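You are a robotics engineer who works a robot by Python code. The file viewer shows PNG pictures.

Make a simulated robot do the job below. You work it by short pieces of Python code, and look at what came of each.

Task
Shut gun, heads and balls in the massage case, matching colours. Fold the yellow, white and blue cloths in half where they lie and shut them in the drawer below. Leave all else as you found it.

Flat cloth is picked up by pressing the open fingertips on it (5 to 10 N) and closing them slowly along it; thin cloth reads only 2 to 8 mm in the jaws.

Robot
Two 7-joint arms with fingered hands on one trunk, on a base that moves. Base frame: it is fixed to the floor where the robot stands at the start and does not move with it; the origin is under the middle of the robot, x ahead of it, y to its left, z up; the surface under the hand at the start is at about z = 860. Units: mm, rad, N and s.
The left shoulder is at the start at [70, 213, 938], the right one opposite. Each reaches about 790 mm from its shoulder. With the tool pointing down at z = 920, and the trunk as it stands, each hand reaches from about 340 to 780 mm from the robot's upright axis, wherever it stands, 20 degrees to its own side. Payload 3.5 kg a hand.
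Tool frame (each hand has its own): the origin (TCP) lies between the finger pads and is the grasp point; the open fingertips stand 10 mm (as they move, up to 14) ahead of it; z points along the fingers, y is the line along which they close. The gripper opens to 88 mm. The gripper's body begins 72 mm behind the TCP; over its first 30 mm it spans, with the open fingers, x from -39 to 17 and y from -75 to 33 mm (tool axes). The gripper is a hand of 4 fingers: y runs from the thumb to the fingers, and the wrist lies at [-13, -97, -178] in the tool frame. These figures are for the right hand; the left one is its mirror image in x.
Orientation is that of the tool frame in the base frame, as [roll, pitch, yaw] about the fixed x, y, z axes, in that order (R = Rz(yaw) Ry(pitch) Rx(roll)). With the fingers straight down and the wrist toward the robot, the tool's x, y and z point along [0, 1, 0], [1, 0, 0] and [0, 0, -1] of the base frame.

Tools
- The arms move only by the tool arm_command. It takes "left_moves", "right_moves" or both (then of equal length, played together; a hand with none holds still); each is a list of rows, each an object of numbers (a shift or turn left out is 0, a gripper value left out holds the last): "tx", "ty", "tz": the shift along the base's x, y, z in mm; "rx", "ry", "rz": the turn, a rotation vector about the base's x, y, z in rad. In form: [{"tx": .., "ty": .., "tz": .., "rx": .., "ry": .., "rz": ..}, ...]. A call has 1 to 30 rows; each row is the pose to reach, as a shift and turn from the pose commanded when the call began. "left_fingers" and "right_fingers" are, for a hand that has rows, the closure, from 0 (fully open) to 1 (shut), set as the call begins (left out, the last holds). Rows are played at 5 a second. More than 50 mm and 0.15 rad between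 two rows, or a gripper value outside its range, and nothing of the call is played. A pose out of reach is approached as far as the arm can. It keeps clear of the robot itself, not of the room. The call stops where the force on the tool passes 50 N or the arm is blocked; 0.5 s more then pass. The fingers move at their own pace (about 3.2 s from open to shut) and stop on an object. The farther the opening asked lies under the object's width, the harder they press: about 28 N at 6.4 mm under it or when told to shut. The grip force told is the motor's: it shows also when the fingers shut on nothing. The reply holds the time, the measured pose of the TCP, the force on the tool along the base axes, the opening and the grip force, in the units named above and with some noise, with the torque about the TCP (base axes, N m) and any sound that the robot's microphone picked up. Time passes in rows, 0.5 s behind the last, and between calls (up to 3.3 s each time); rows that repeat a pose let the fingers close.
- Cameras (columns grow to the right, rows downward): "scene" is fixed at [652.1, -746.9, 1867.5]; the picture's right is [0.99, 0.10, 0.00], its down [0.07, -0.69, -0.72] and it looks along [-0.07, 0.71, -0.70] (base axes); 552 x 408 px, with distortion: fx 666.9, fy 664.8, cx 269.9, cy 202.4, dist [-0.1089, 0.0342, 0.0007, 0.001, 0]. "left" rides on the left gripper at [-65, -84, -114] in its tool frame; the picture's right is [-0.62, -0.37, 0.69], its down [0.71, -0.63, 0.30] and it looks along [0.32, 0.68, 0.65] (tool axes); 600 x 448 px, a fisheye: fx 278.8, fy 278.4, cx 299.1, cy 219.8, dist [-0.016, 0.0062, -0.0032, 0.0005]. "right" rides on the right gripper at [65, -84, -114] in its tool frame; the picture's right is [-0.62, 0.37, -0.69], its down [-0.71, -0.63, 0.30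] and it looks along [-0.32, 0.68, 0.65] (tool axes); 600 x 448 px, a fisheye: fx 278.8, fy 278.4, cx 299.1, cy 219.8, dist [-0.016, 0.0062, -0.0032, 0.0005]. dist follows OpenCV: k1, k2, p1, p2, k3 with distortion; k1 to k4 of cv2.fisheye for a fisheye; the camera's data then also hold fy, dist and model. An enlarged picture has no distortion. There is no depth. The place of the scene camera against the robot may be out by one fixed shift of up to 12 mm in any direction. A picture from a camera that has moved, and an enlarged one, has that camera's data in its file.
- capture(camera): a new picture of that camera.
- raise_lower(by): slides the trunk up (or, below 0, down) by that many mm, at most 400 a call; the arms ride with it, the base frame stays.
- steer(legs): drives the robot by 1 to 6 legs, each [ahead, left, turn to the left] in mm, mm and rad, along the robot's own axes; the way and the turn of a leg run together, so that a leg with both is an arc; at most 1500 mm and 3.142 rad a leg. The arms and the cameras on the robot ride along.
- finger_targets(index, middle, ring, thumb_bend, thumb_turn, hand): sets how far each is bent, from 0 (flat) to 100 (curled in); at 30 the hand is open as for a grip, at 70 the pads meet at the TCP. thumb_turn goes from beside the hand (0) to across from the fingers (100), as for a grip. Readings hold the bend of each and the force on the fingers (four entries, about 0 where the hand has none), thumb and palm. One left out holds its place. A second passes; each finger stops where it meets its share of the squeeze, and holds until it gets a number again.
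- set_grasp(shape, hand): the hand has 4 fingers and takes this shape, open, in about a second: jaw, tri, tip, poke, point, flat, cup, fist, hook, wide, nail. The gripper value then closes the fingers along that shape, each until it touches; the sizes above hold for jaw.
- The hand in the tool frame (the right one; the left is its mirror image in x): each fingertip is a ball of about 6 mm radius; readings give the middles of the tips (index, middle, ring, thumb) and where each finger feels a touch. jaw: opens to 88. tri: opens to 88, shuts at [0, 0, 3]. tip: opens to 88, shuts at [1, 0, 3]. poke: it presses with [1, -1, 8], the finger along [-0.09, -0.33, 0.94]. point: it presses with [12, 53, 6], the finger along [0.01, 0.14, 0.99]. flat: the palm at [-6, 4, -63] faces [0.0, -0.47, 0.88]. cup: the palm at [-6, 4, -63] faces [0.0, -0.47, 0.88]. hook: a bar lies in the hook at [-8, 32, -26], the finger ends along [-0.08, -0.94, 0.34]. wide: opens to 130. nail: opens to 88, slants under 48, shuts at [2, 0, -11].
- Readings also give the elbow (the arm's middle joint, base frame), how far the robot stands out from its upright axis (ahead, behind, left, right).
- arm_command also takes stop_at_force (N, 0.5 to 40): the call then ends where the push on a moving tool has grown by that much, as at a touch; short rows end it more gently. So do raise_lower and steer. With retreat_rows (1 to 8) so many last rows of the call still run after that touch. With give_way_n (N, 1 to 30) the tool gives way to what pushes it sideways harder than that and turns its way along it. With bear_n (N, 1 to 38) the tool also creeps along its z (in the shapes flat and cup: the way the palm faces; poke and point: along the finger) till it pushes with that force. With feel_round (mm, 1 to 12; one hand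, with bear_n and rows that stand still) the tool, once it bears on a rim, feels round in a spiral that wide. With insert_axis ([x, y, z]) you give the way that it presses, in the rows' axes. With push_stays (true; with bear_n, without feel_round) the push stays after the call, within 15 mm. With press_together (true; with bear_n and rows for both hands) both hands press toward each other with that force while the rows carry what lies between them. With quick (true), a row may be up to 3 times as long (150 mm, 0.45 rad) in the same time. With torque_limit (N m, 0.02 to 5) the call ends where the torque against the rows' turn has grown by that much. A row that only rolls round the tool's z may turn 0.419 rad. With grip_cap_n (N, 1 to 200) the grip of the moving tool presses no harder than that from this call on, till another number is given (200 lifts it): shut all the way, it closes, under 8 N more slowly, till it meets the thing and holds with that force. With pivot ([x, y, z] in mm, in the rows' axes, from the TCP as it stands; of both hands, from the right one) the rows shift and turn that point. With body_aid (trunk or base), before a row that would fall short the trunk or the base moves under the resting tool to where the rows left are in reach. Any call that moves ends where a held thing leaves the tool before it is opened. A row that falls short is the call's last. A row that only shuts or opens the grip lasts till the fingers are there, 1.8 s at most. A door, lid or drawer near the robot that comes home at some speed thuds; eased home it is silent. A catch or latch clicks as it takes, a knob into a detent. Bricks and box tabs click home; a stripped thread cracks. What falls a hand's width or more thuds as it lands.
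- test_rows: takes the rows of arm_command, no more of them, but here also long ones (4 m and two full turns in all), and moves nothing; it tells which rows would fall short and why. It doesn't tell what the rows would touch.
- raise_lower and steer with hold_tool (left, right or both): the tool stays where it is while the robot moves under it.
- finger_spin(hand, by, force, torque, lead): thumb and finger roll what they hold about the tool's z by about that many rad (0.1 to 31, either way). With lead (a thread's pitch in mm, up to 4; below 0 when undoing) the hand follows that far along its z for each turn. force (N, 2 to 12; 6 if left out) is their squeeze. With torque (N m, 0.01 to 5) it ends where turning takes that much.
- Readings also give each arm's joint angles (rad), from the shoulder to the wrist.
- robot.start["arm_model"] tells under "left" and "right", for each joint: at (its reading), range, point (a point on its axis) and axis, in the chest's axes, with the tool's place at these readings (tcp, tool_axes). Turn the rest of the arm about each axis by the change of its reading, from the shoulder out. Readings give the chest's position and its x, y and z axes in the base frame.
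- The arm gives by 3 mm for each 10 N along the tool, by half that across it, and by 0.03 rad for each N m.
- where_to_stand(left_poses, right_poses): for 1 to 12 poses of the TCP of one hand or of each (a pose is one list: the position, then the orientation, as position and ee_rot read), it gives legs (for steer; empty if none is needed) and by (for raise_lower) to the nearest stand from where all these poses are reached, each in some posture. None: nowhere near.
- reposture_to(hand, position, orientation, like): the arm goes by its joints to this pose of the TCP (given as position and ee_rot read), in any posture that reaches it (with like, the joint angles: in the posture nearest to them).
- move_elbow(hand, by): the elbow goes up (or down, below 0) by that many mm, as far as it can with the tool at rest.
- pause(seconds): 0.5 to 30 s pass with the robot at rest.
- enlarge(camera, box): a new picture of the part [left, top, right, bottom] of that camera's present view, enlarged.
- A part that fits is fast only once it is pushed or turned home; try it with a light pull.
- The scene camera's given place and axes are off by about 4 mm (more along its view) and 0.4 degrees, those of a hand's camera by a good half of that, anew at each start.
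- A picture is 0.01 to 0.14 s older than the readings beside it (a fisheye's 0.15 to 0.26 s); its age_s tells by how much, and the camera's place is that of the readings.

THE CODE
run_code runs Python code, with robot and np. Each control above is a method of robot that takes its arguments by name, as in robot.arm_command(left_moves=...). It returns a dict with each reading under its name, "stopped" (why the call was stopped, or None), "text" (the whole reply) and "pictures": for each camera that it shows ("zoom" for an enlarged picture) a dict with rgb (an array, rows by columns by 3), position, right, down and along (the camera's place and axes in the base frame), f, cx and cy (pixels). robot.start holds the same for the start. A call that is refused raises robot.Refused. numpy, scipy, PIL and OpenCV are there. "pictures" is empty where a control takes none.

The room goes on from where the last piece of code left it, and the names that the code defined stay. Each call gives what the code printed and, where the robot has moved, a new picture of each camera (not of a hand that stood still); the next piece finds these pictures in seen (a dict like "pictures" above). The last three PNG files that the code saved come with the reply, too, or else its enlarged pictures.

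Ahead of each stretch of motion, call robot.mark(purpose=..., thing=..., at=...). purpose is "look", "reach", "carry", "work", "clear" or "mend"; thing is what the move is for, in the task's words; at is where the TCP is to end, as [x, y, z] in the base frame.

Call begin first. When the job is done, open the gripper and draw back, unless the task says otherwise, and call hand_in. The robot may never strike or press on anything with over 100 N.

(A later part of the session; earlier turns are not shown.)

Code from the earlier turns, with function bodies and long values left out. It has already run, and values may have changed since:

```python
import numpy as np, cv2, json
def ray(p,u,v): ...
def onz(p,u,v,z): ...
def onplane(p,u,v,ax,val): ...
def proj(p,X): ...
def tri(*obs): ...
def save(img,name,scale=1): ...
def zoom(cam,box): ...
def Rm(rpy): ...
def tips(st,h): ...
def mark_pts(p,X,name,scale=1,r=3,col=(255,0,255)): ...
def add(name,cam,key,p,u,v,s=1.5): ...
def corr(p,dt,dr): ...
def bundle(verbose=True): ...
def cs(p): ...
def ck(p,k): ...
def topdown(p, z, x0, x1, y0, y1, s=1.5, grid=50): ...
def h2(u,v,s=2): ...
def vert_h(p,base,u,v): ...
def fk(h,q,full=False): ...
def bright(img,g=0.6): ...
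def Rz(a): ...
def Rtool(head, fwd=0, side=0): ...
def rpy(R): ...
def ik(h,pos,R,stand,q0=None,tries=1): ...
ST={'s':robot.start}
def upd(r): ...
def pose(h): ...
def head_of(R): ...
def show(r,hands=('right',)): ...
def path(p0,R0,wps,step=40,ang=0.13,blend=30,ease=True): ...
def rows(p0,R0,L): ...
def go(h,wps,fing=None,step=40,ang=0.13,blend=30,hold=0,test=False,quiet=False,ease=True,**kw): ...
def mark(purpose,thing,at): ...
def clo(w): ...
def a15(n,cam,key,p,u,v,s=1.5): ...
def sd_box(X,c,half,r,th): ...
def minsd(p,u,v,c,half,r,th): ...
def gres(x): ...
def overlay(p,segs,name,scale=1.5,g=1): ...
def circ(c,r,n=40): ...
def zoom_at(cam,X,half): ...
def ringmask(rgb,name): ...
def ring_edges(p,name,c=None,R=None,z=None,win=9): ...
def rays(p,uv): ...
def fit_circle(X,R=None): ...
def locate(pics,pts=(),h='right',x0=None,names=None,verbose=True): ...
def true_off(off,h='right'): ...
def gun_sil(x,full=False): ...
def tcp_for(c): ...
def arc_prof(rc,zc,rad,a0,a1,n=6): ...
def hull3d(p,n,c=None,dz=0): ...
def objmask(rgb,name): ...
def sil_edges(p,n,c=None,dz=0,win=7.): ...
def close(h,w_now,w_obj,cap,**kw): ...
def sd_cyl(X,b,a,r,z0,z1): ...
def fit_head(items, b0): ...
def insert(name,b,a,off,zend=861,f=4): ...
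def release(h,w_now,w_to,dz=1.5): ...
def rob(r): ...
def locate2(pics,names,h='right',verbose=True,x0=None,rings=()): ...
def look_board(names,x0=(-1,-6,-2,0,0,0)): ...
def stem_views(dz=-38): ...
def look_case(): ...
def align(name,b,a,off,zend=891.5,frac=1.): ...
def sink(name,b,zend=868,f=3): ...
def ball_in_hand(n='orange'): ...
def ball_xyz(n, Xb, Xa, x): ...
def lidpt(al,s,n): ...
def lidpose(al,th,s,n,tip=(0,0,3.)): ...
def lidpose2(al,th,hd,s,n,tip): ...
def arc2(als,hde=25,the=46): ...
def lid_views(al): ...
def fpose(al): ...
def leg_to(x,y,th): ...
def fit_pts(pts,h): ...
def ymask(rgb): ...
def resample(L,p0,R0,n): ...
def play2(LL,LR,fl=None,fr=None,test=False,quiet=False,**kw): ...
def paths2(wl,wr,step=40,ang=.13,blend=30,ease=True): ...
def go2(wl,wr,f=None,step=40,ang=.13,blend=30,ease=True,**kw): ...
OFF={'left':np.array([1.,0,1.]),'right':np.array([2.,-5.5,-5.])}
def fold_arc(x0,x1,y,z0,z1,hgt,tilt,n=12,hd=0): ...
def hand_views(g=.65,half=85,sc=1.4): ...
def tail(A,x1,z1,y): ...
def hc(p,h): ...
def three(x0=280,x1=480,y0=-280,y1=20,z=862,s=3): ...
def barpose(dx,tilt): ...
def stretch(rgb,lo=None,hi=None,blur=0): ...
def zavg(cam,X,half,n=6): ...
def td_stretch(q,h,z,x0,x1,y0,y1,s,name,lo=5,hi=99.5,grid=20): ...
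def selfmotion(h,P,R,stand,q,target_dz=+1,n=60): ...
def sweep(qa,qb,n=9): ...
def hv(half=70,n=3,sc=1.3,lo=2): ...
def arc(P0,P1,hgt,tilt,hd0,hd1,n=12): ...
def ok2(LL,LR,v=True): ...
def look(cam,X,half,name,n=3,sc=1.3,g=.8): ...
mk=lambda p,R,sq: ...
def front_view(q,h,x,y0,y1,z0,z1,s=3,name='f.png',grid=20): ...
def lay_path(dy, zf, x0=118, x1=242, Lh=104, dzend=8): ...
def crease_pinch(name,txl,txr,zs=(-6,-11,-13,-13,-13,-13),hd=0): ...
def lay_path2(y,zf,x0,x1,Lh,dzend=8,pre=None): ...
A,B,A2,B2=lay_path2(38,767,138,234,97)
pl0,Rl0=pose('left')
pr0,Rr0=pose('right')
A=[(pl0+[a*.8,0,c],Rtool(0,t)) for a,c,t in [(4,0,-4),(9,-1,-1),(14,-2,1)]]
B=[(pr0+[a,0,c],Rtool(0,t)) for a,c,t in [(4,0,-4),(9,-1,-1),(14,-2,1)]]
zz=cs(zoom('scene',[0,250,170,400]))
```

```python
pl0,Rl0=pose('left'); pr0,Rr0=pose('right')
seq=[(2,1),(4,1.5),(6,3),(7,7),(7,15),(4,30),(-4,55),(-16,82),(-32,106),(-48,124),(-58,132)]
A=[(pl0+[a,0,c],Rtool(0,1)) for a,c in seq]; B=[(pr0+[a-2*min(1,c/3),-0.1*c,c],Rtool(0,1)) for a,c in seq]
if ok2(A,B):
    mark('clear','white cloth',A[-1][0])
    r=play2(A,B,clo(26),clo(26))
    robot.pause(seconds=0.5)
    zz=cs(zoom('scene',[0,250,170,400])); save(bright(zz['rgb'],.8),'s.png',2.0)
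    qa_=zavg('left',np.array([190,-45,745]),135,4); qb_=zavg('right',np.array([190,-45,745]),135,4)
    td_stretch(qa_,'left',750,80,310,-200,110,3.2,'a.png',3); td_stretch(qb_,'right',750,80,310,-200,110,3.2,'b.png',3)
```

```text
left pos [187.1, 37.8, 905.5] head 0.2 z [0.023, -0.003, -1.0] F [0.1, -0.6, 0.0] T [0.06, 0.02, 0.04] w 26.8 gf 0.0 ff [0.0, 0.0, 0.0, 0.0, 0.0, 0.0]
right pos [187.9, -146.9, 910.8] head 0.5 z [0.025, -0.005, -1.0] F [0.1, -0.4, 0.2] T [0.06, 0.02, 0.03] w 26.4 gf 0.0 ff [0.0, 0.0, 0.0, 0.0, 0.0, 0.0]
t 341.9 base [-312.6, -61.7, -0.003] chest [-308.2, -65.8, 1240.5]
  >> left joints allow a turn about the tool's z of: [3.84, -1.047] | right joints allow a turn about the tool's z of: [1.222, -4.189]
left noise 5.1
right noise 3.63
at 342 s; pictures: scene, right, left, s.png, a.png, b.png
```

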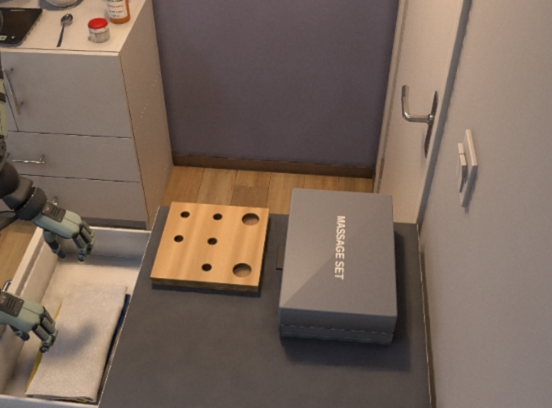

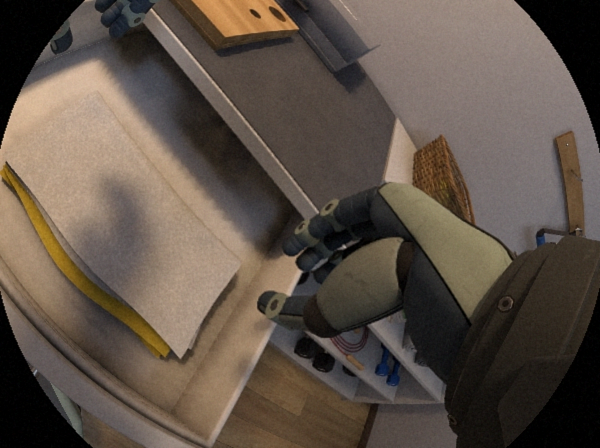

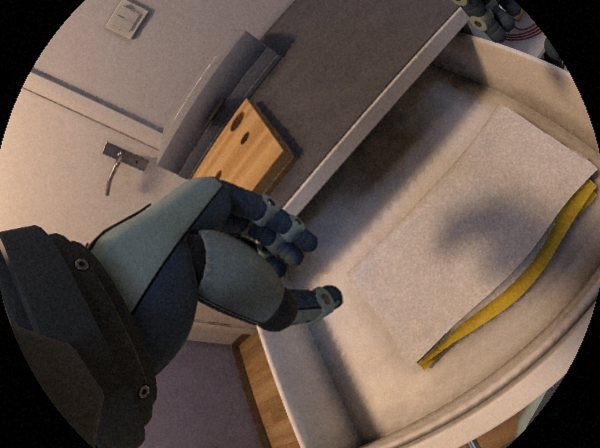

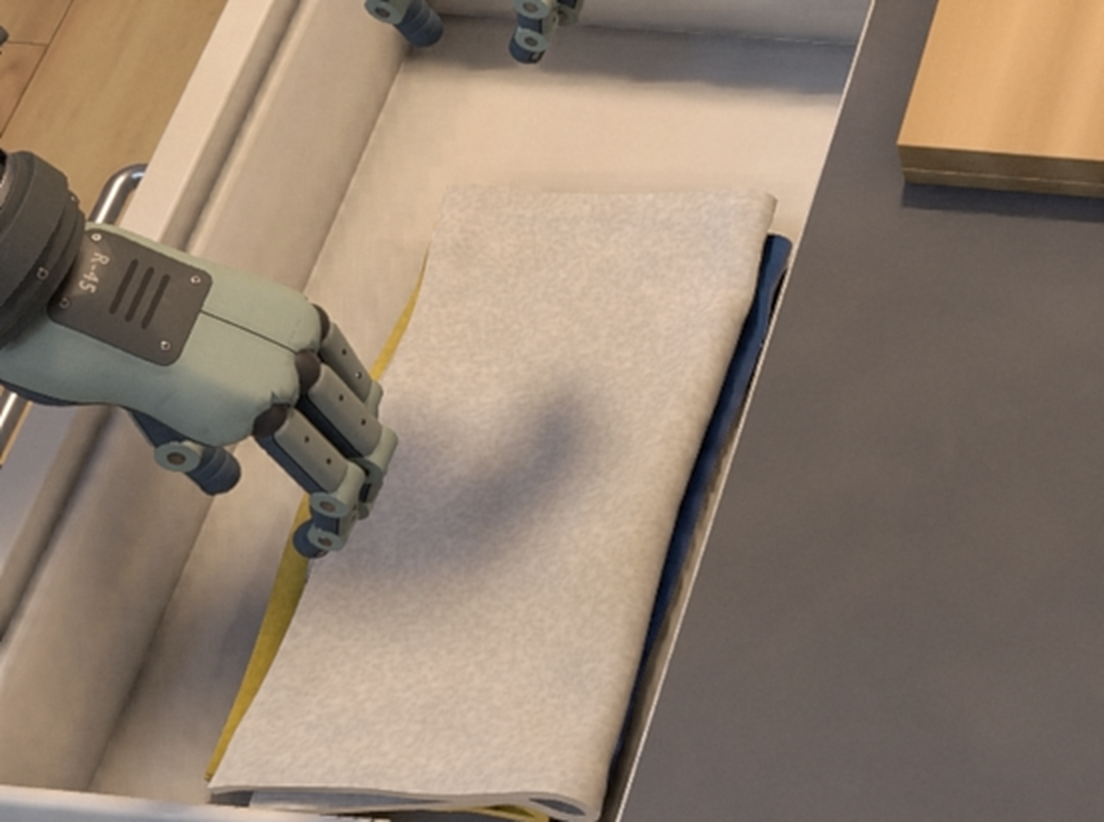

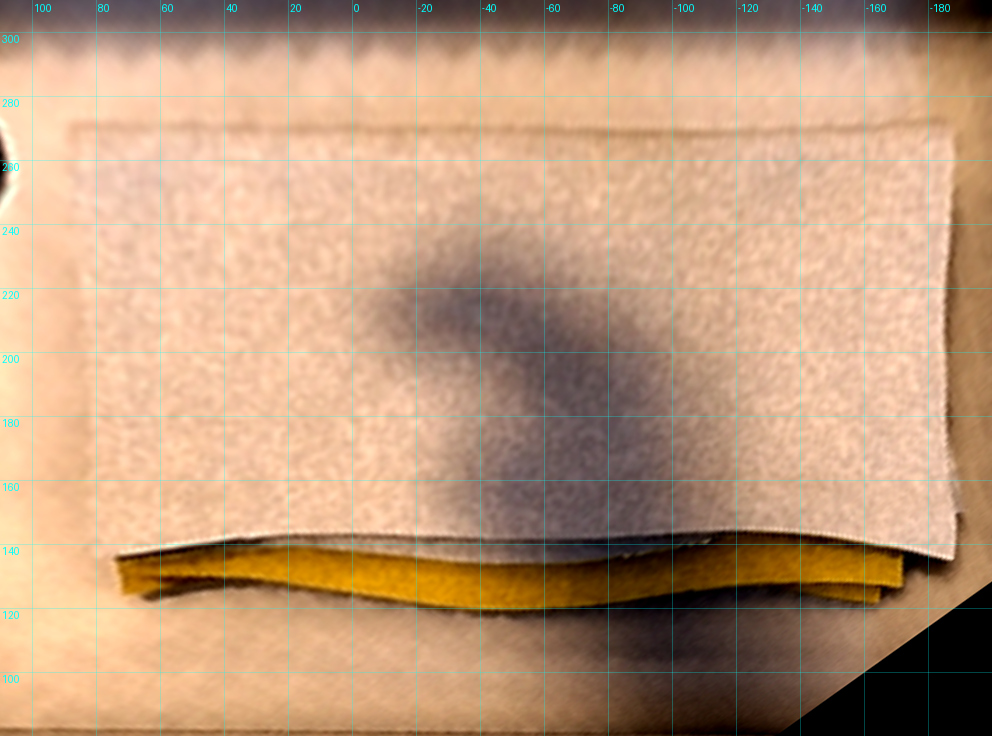

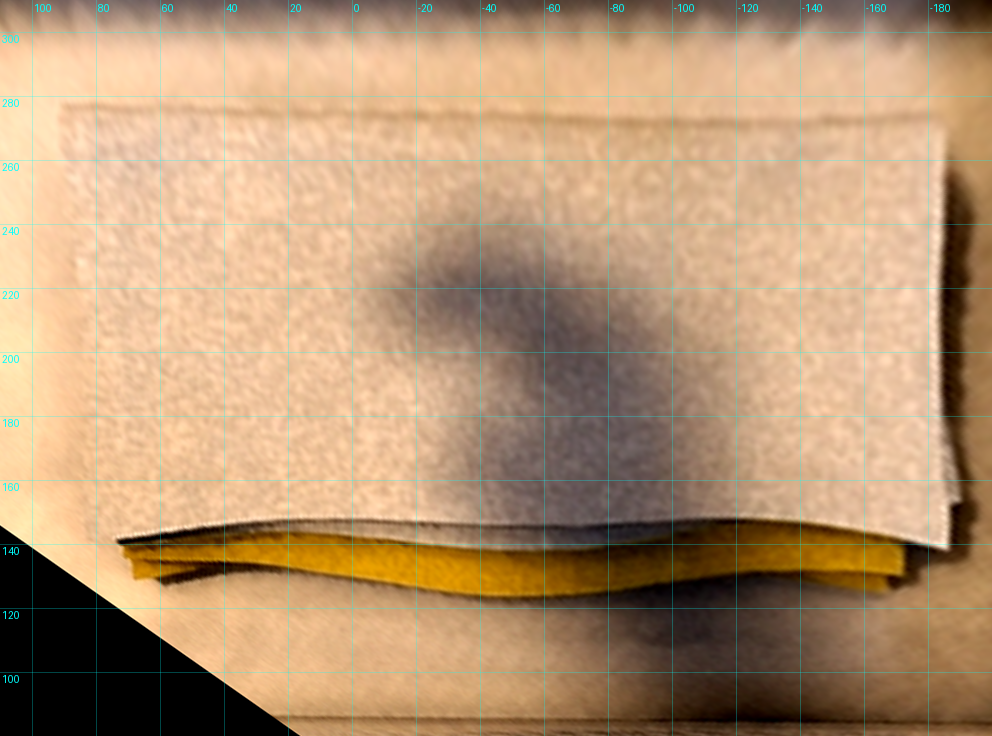

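```python
print('scene handle corner',onz(zz,*h2(128,178,2.0),778).round(1),'bar',onz(zz,*h2(8,410,2.0),778).round(1))
Rg=Rtool(0,31); BARt=np.array([16.,0,776.4]); G=BARt+Rg[:,2]*4
wps=[(np.array([70,18,895.]),Rtool(0,18)),(G-Rg[:,2]*62+[0,0,6],Rg),(G-Rg[:,2]*22,Rg)]
p0,R_0=pose('left'); L=path(p0,R_0,wps,step=34,ang=.12,blend=30)
push=[(BARt+[dx,0,0]+Rtool(0,t)[:,2]*4,Rtool(0,t)) for dx,t in [(0,31),(50,31),(100,34),(150,39),(200,43),(268,45)]]
t=robot.test_rows(left_moves=rows(p0,R_0,L+push))['text']; print(t)
for p,R in L: print(p.round(), (p+R@[0,-20,9]).round(), (p+R@[0,48,-25]).round())
```

```text
scene handle corner [ 19.2  55.2 778. ] bar [ 17.1 -53.9 778. ]
left hand would fall short: row 4, 5, 6, 7, 8, 9, 10, 11, 12, 13, 14, 15 (row 4: joint 2, 5 at its end (1 is at the shoulder); short by 21.0 mm and 0.052 rad; another posture of the arm reaches the last pose; with body_aid the robot looks for a place from which the rows are in reach)
left fingertips at the last pose, as now bent (base frame): [[302.0, -5.0, 785.0], [302.0, 9.0, 785.0], [301.0, 23.0, 788.0], [274.0, 0.0, 758.0]]
[167.  34. 904.] [148.  34. 893.] [213.  35. 932.]
[134.  29. 901.] [116.  29. 889.] [177.  29. 933.]
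[101.  23. 898.] [ 83.  23. 884.] [141.  23. 933.]
[ 69.  18. 890.] [ 53.  18. 875.] [107.  18. 929.]
[ 41.  12. 873.] [ 26.  12. 857.] [ 76.  12. 915.]
[ 15.   6. 853.] [  1.   6. 836.] [ 46.   6. 897.]
[ -6.   1. 830.] [-19.   1. 812.] [ 22.   1. 876.]
[  1.   0. 804.] [-12.   0. 786.] [ 29.   0. 850.]
[  7.   0. 792.] [ -6.   0. 774.] [ 35.   0. 838.]
at 342 s; pictures: scene
```

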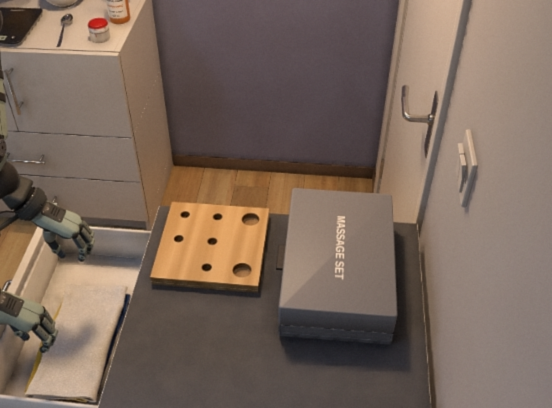

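```python
def try_handle(h,y,tilt,hd,mid_tilt,tend=45):
    Bt=np.array([16.,y,776.4]) if h=='left' else np.array([16.,y,783.5])
    Rg=Rtool(hd,tilt); G=Bt+Rg[:,2]*4; p0,R_0=pose(h)
    wps=[(np.array([45,(y*3+p0[1])/4,Bt[2]+108]),Rtool(hd*.7,mid_tilt)),(G-Rg[:,2]*50+[0,0,6],Rtool(hd,(tilt*2+mid_tilt)/3)),(G,Rg)]
    L=path(p0,R_0,wps,step=34,ang=.12,blend=30)
    push=[(Bt+[dx,0,0]+Rtool(hd*(1-dx/268),t)[:,2]*4,Rtool(hd*(1-dx/268),t)) for dx,t in [(dx,tilt+(tend-tilt)*dx/268) for dx in np.linspace(0,268,8)[1:]]]
    t=robot.test_rows(**{h+'_moves':rows(p0,R_0,L+push)})['text']
    print(h,y,tilt,hd,mid_tilt,len(L),t.split('\n')[0][:170]); return L,push
for h,ys in (('left',(-30,15)),('right',(-40,0))):
    for y in ys:
        for tilt,mid in ((24,0),(30,0),(30,30)):
            try_handle(h,y,tilt,0,mid)
```

```text
left -30 24 0 0 10 left hand would fall short: row 7, 8, 9, 10, 11, 12, 13, 14 (row 7: joint 2, 5 at its end (1 is at the shoulder); short by 30.0 mm and 0.105 rad; another posture of the a
left -30 30 0 0 11 left hand would fall short: row 7, 8, 9, 10, 11, 12, 13, 14, 15 (row 7: joint 2, 5 at its end (1 is at the shoulder); short by 18.0 mm and 0.07 rad; another posture of th
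left -30 30 0 30 10 left hand would fall short: row 4, 5, 6, 7, 8, 9, 10, 11, 12, 13, 14, 15 (row 4: joint 2, 5 at its end (1 is at the shoulder); short by 28.0 mm and 0.087 rad; another pos
left 15 24 0 0 10 left hand would fall short: row 7, 8, 9, 10, 11, 12, 13, 14 (row 7: joint 2, 5 at its end (1 is at the shoulder); short by 30.0 mm and 0.105 rad; another posture of the a
left 15 30 0 0 10 left hand would fall short: row 6, 7, 8, 9, 10, 11, 12, 13, 14 (row 6: joint 2, 5 at its end (1 is at the shoulder); short by 9.0 mm and 0.035 rad; another posture of the
left 15 30 0 30 10 left hand would fall short: row 4, 5, 6, 7, 8, 9, 10, 11, 12, 13, 14 (row 4: joint 2, 5 at its end (1 is at the shoulder); short by 29.0 mm and 0.105 rad; another posture
right -40 24 0 0 10 right hand would fall short: row 6, 7, 8, 9, 10, 11, 12, 13, 14, 15 (row 6: the arm would meet the robot's body; short by 9.0 mm and 0.017 rad; another posture of the arm
right -40 30 0 0 11 right hand would fall short: row 7, 8, 9, 10, 11, 12, 13, 14, 15, 16 (row 7: the arm would meet the robot's body; short by 27.0 mm and 0.105 rad; another posture of the a
right -40 30 0 30 10 right hand would fall short: row 4, 5, 6, 7, 8, 9, 10, 11, 12, 13, 14, 15, 16, 17 (row 4: joint 2, 5 at its end (1 is at the shoulder); short by 30.0 mm and 0.087 rad; an
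right 0 24 0 0 11 right hand would fall short: row 7, 8, 9, 10, 11, 12, 13, 14, 15, 16 (row 7: joint 2, 5 at its end (1 is at the shoulder); short by 12.0 mm and 0.035 rad; the last pose i
right 0 30 0 0 11 right hand would fall short: row 7, 8, 9, 10, 11, 12, 13, 14, 15, 16, 17 (row 7: joint 2, 5 at its end (1 is at the shoulder); short by 20.0 mm and 0.07 rad; the last pos
right 0 30 0 30 11 right hand would fall short: row 4, 5, 6, 7, 8, 9, 10, 11, 12, 13, 14, 15, 16, 17, 18 (row 4: joint 2, 5 at its end (1 is at the shoulder); short by 16.0 mm and 0.052 rad
at 342 s; pictures: scene
```

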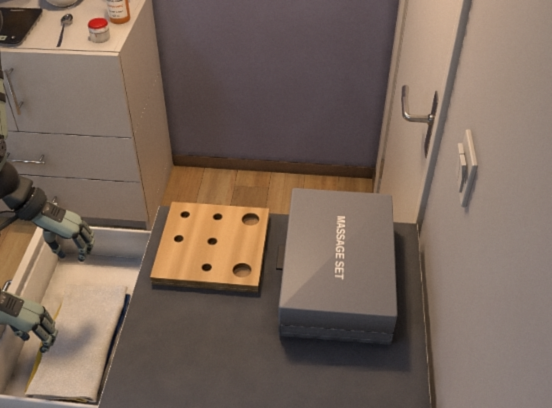

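```python
def try_push(y,t0,t1,xs=-20):
    p0,R_0=pose('left')
    wps=[(np.array([20,y+8,880.]),Rtool(0,t0)),(np.array([xs,y,830.]),Rtool(0,t0)),(np.array([xs,y,774.]),Rtool(0,t0))]
    L=path(p0,R_0,wps,step=34,ang=.12,blend=30)
    push=[(np.array([x,y,774.]),Rtool(0,t0+(t1-t0)*(x-xs)/(265-xs))) for x in np.linspace(xs,265,8)[1:]]
    t=robot.test_rows(left_moves=rows(p0,R_0,L+push+[(np.array([200,y,790.]),Rtool(0,t1)),(np.array([170,y+10,900.]),Rtool(0,0))]))['text']
    print(y,t0,t1,len(L),t.split('\n')[0][:200]); return L,push
for y in (-20,10):
    for t0,t1 in ((5,10),(0,10),(-8,10)): try_push(y,t0,t1)
```

```text
-20 5 10 10 left hand would fall short: row 6, 7, 8, 9, 10 (row 6: joint 2, 5 at its end (1 is at the shoulder); short by 10.0 mm and 0.0 rad; another posture of the arm reaches the last pose; with body_aid the r
-20 0 10 10 left hand would fall short: row 8 (row 8: joint 2, 5 at its end (1 is at the shoulder); short by 11.0 mm and 0.0 rad; another posture of the arm reaches the last pose; with body_aid the robot looks fo
-20 -8 10 10 every row is in reach
10 5 10 10 left hand would fall short: row 6, 7, 8, 9, 10 (row 6: joint 2, 5 at its end (1 is at the shoulder); short by 10.0 mm and 0.0 rad; another posture of the arm reaches the last pose; with body_aid the r
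10 0 10 10 every row is in reach
10 -8 10 10 every row is in reach
at 342 s; pictures: scene
```

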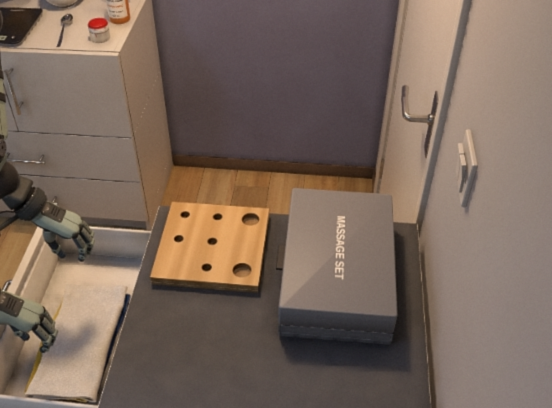

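```python
L,push=try_push(-2,-5,12,xs=-22)
mark('reach','drawer',L[-1][0])
p0,R_0=pose('left')
r=upd(robot.arm_command(left_moves=rows(p0,R_0,L),left_fingers=float(clo(2)))); show(r,('left',))
robot.pause(seconds=0.5)
P,R=pose('left'); a=zoom_at('left',P+[15,0,0],90); save(bright(a['rgb'],.7),'a.png',1.3)
A_=hc(a,'left'); print(tips(ST['s'],'left').round(1)+OFF['left'])
```

```text
-2 -5 12 10 every row is in reach
left pos [-22.7, -2.1, 774.3] head -0.5 z [-0.09, 0.003, -0.996] F [-3.4, -1.4, 2.2] T [0.14, -0.1, 0.07] w 2.0 gf 0.1 ff [0.0, 3.6, 0.0, 0.0, 0.0, 0.0]
t 345.6 base [-312.6, -61.8, -0.003] chest [-309.6, -66.9, 1239.8]
  >> left joints allow a turn about the tool's z of: [0.175, -1.92]
[[-13.8  -7.  773.2]
 [-16.    7.1 773.8]
 [-12.7  21.1 776.3]
 [-29.3  -2.1 774.8]]
at 346 s; pictures: scene, left, a.png
```

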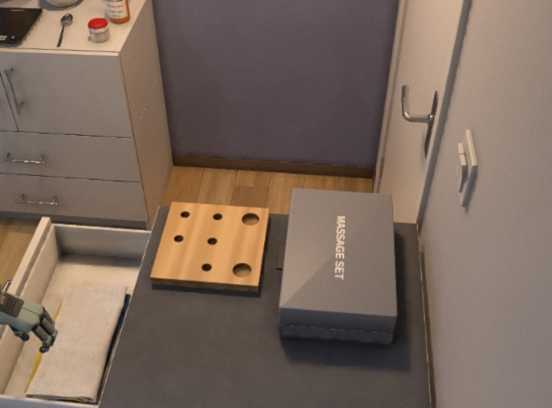

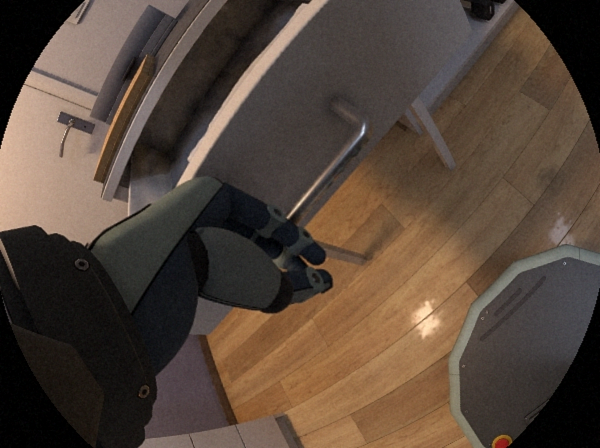

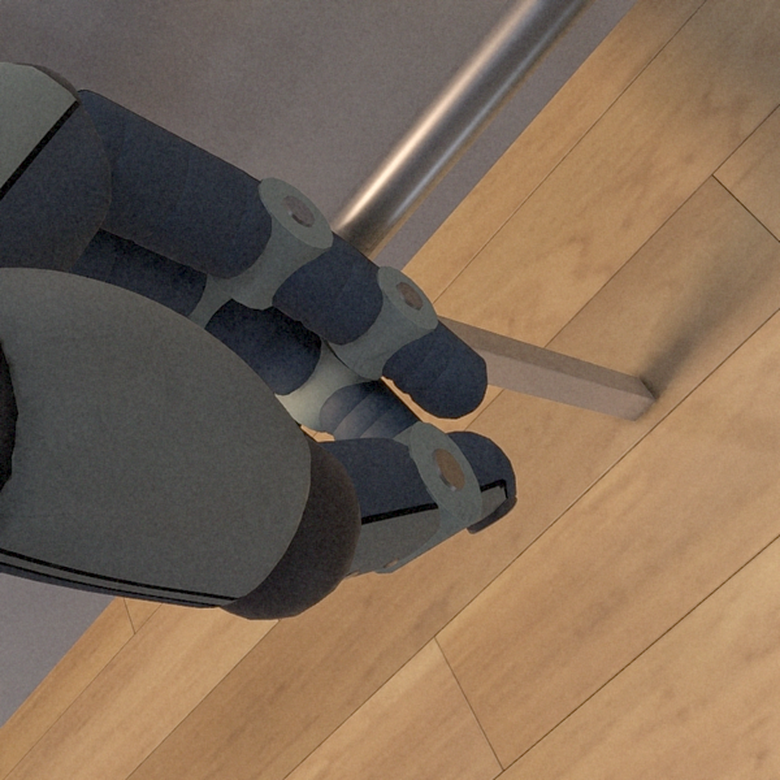

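```python
p0,R_0=pose('left')
xs=[-18,-8,8,30,54,78,102,126,149,169,185,197,205]
L=[(np.array([x,-2,774-3*min(1,(x+22)/100)]),Rtool(0,-5+17*(x+22)/227)) for x in xs]
mark('work','drawer',[252,-2,771])
r=upd(robot.arm_command(left_moves=rows(p0,R_0,L))); show(r,('left',))
if not r['stopped'] and abs(r['left_ft_force'][0])<12:
    r=upd(robot.arm_command(left_moves=[dict(tx=a) for a in np.linspace(0,66,14)[1:].tolist()],stop_at_force=7)); show(r,('left',))
z=cs(zoom_at('scene',np.array([290,0,790]),60)); save(bright(z['rgb'],.8),'s.png',1.5)
b=zoom_at('right',np.array([310,-100,800]),120); save(bright(b['rgb'],.7),'b.png',1.3)
a=zoom_at('left',np.array([310,-100,800]),130); save(bright(a['rgb'],.7),'a.png',1.3)
```

```text
left pos [204.7, -1.2, 771.1] head 0.3 z [0.203, 0.003, -0.979] F [-3.3, -0.4, 0.9] T [0.08, -0.05, 0.09] w 1.6 gf 0.0 ff [0.0, 2.9, 0.0, 0.1, 0.0, 0.1]
t 349.1 base [-312.6, -61.7, -0.003] chest [-308.6, -66.4, 1239.7]
  >> left joints allow a turn about the tool's z of: [1.92, -0.349]
STOPPED: stopped in row 12 (left hand): the force on the tool changed by as much as was asked; the commanded pose now lies on the row's line, as far along as the tool got
left pos [249.7, -1.3, 771.0] head 0.4 z [0.203, 0.003, -0.979] F [-7.8, 1.2, 2.7] T [0.05, -0.11, 0.14] w 1.6 gf 0.1 ff [0.0, 8.0, 0.1, 0.1, 0.1, 0.1]
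t 351.9 base [-312.7, -61.7, -0.003] chest [-310.2, -66.0, 1239.7]
  >> left joints allow a turn about the tool's z of: [1.571, -0.349] | heard: thud | stopped in row 12 (left hand): the force on the tool changed by as much as was asked; the commanded pose now lies on the row's line, as far along as the tool got
at 352 s; pictures: scene, left, s.png, b.png, a.png
```

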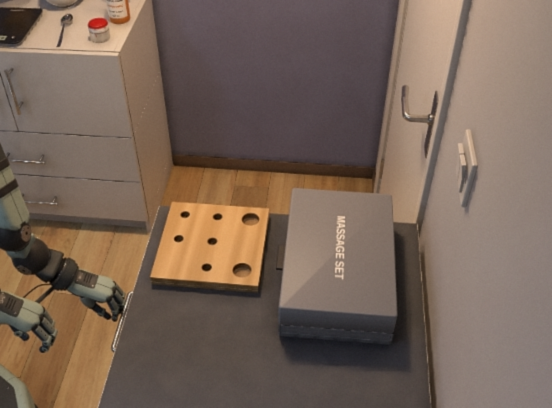

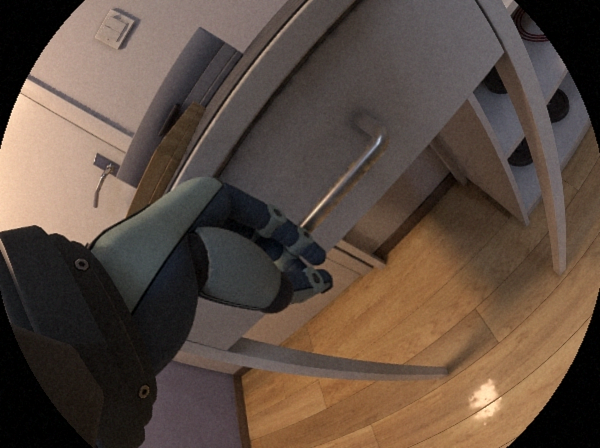

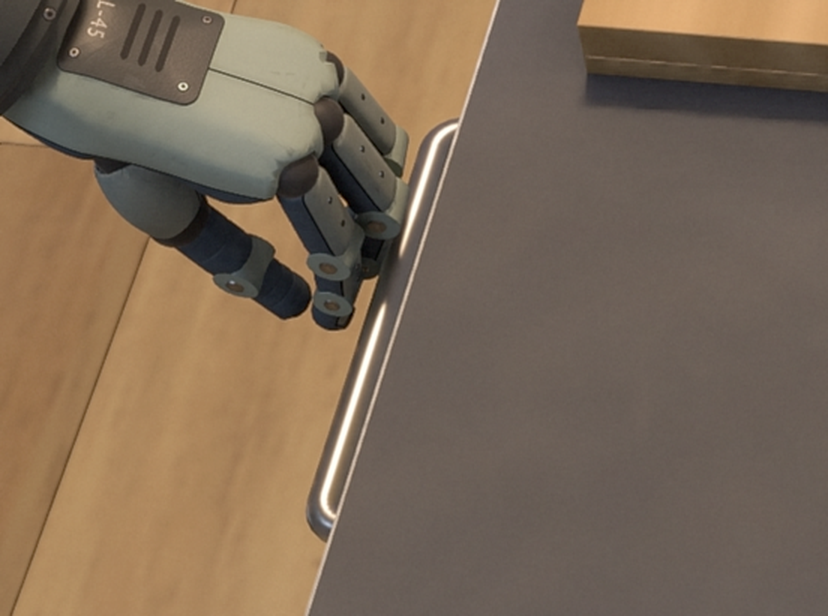

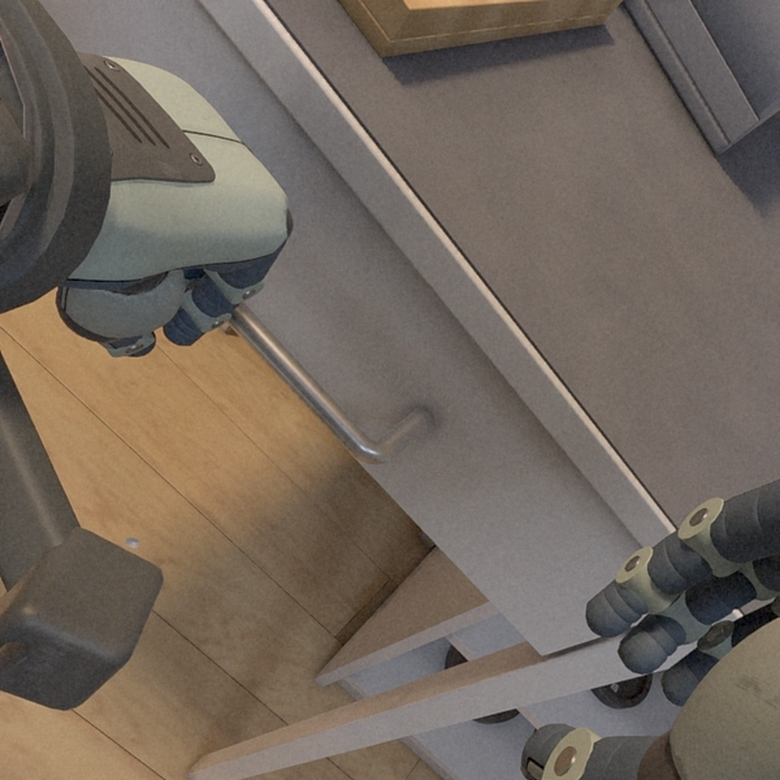

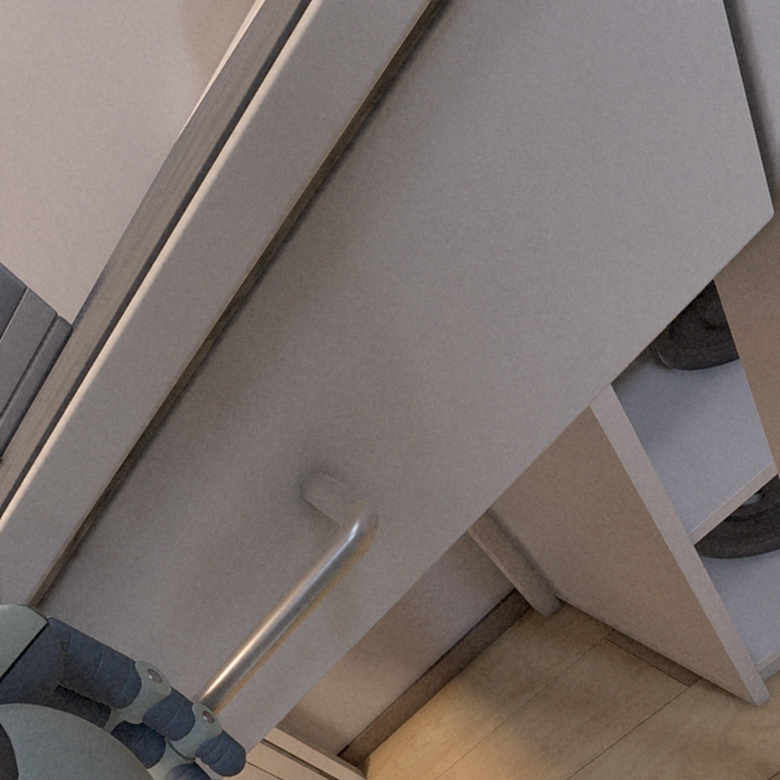

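```python
wl=[(np.array([215,0,778.]),Rtool(0,10)),(np.array([150,30,850.]),Rtool(0,0)),(np.array([135,50,905.]),Rtool(0,0))]
wr=[(np.array([135,-165,915.]),Rtool(0,0))]
A,B=paths2(wl,wr,step=36,ang=.1,blend=25)
if ok2(A,B):
    mark('clear','drawer',wl[-1][0])
    r=play2(A,B,clo(70),clo(70))
    robot.pause(seconds=1.0)
ps=cs(zoom_at('scene',np.array([390,-130,865]),90))
topdown(ps,864,280,480,-280,20,s=3,grid=20).save('a.png')
z=zoom_at('scene',np.array([700,70,930]),90); save(bright(z['rgb'],.8),'s.png',1.5)
b=zoom_at('right',np.array([320,-20,800]),130); save(bright(b['rgb'],.7),'b.png',1.3)
```

```text
left pos [137.7, 50.0, 904.8] head 0.0 z [0.002, -0.009, -1.0] F [-0.3, -0.3, -0.2] T [0.04, -0.06, 0.02] w 70.8 gf 0.0 ff [0.0, 0.0, 0.0, 0.0, 0.0, 0.0]
right pos [136.3, -164.9, 915.0] head 0.0 z [0.004, 0.004, -1.0] F [0.6, -0.3, 0.5] T [0.03, 0.08, 0.03] w 70.4 gf 0.1 ff [0.0, 0.0, 0.1, 0.0, 0.0, 0.1]
t 353.8 base [-312.6, -61.7, -0.003] chest [-308.6, -66.0, 1239.5]
  >> left joints allow a turn about the tool's z of: [3.491, -3.84] | right joints allow a turn about the tool's z of: [3.84, -3.491]
at 355 s; pictures: scene, right, left, a.png, s.png, b.png
```

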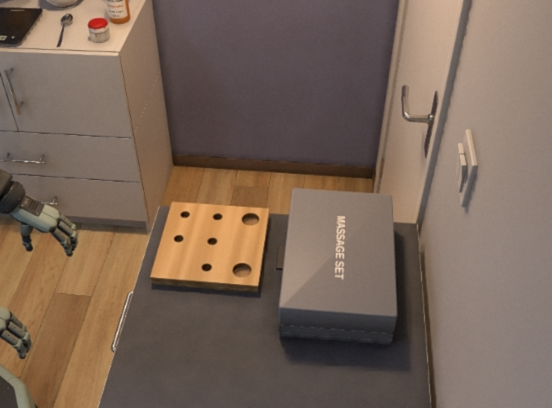

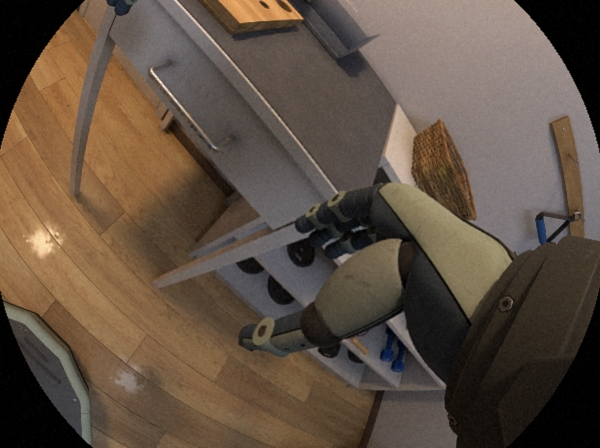

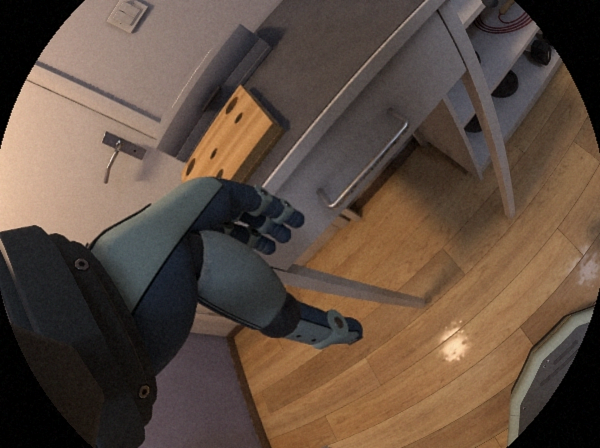

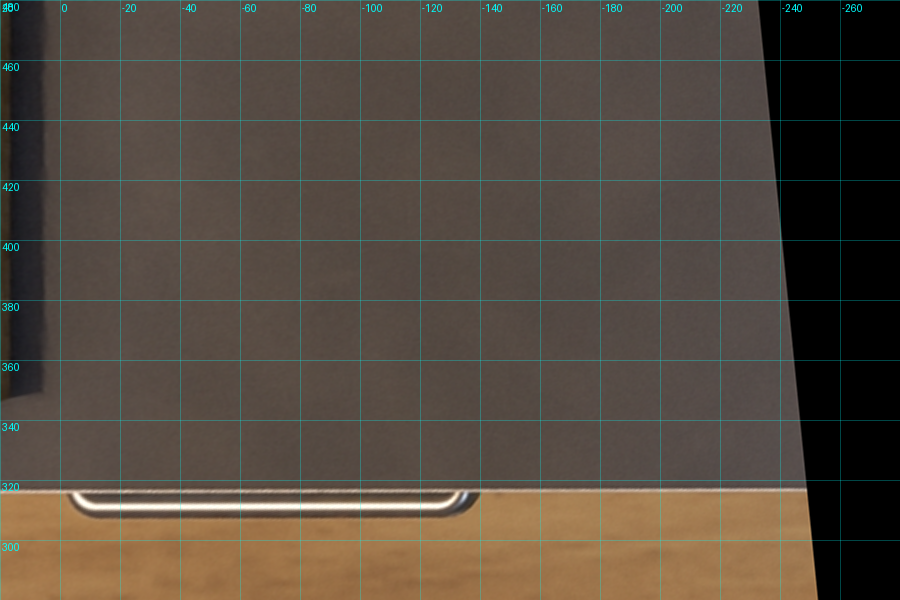

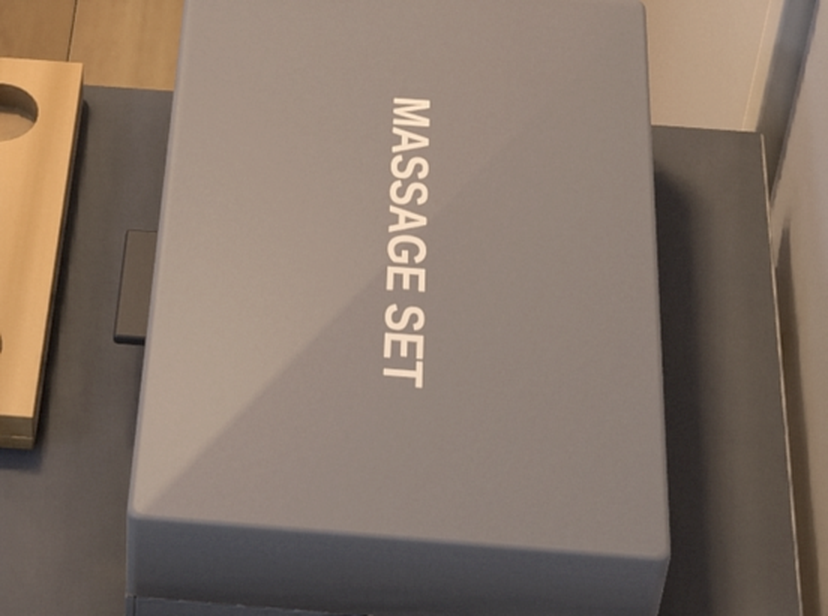

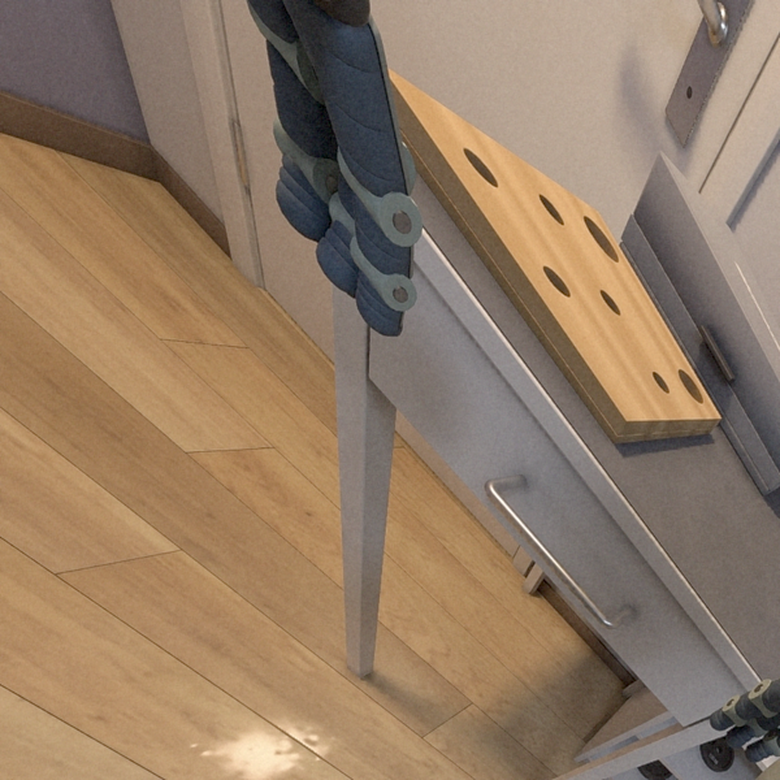

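Request:
hand_in()

```text
Handed in.
```

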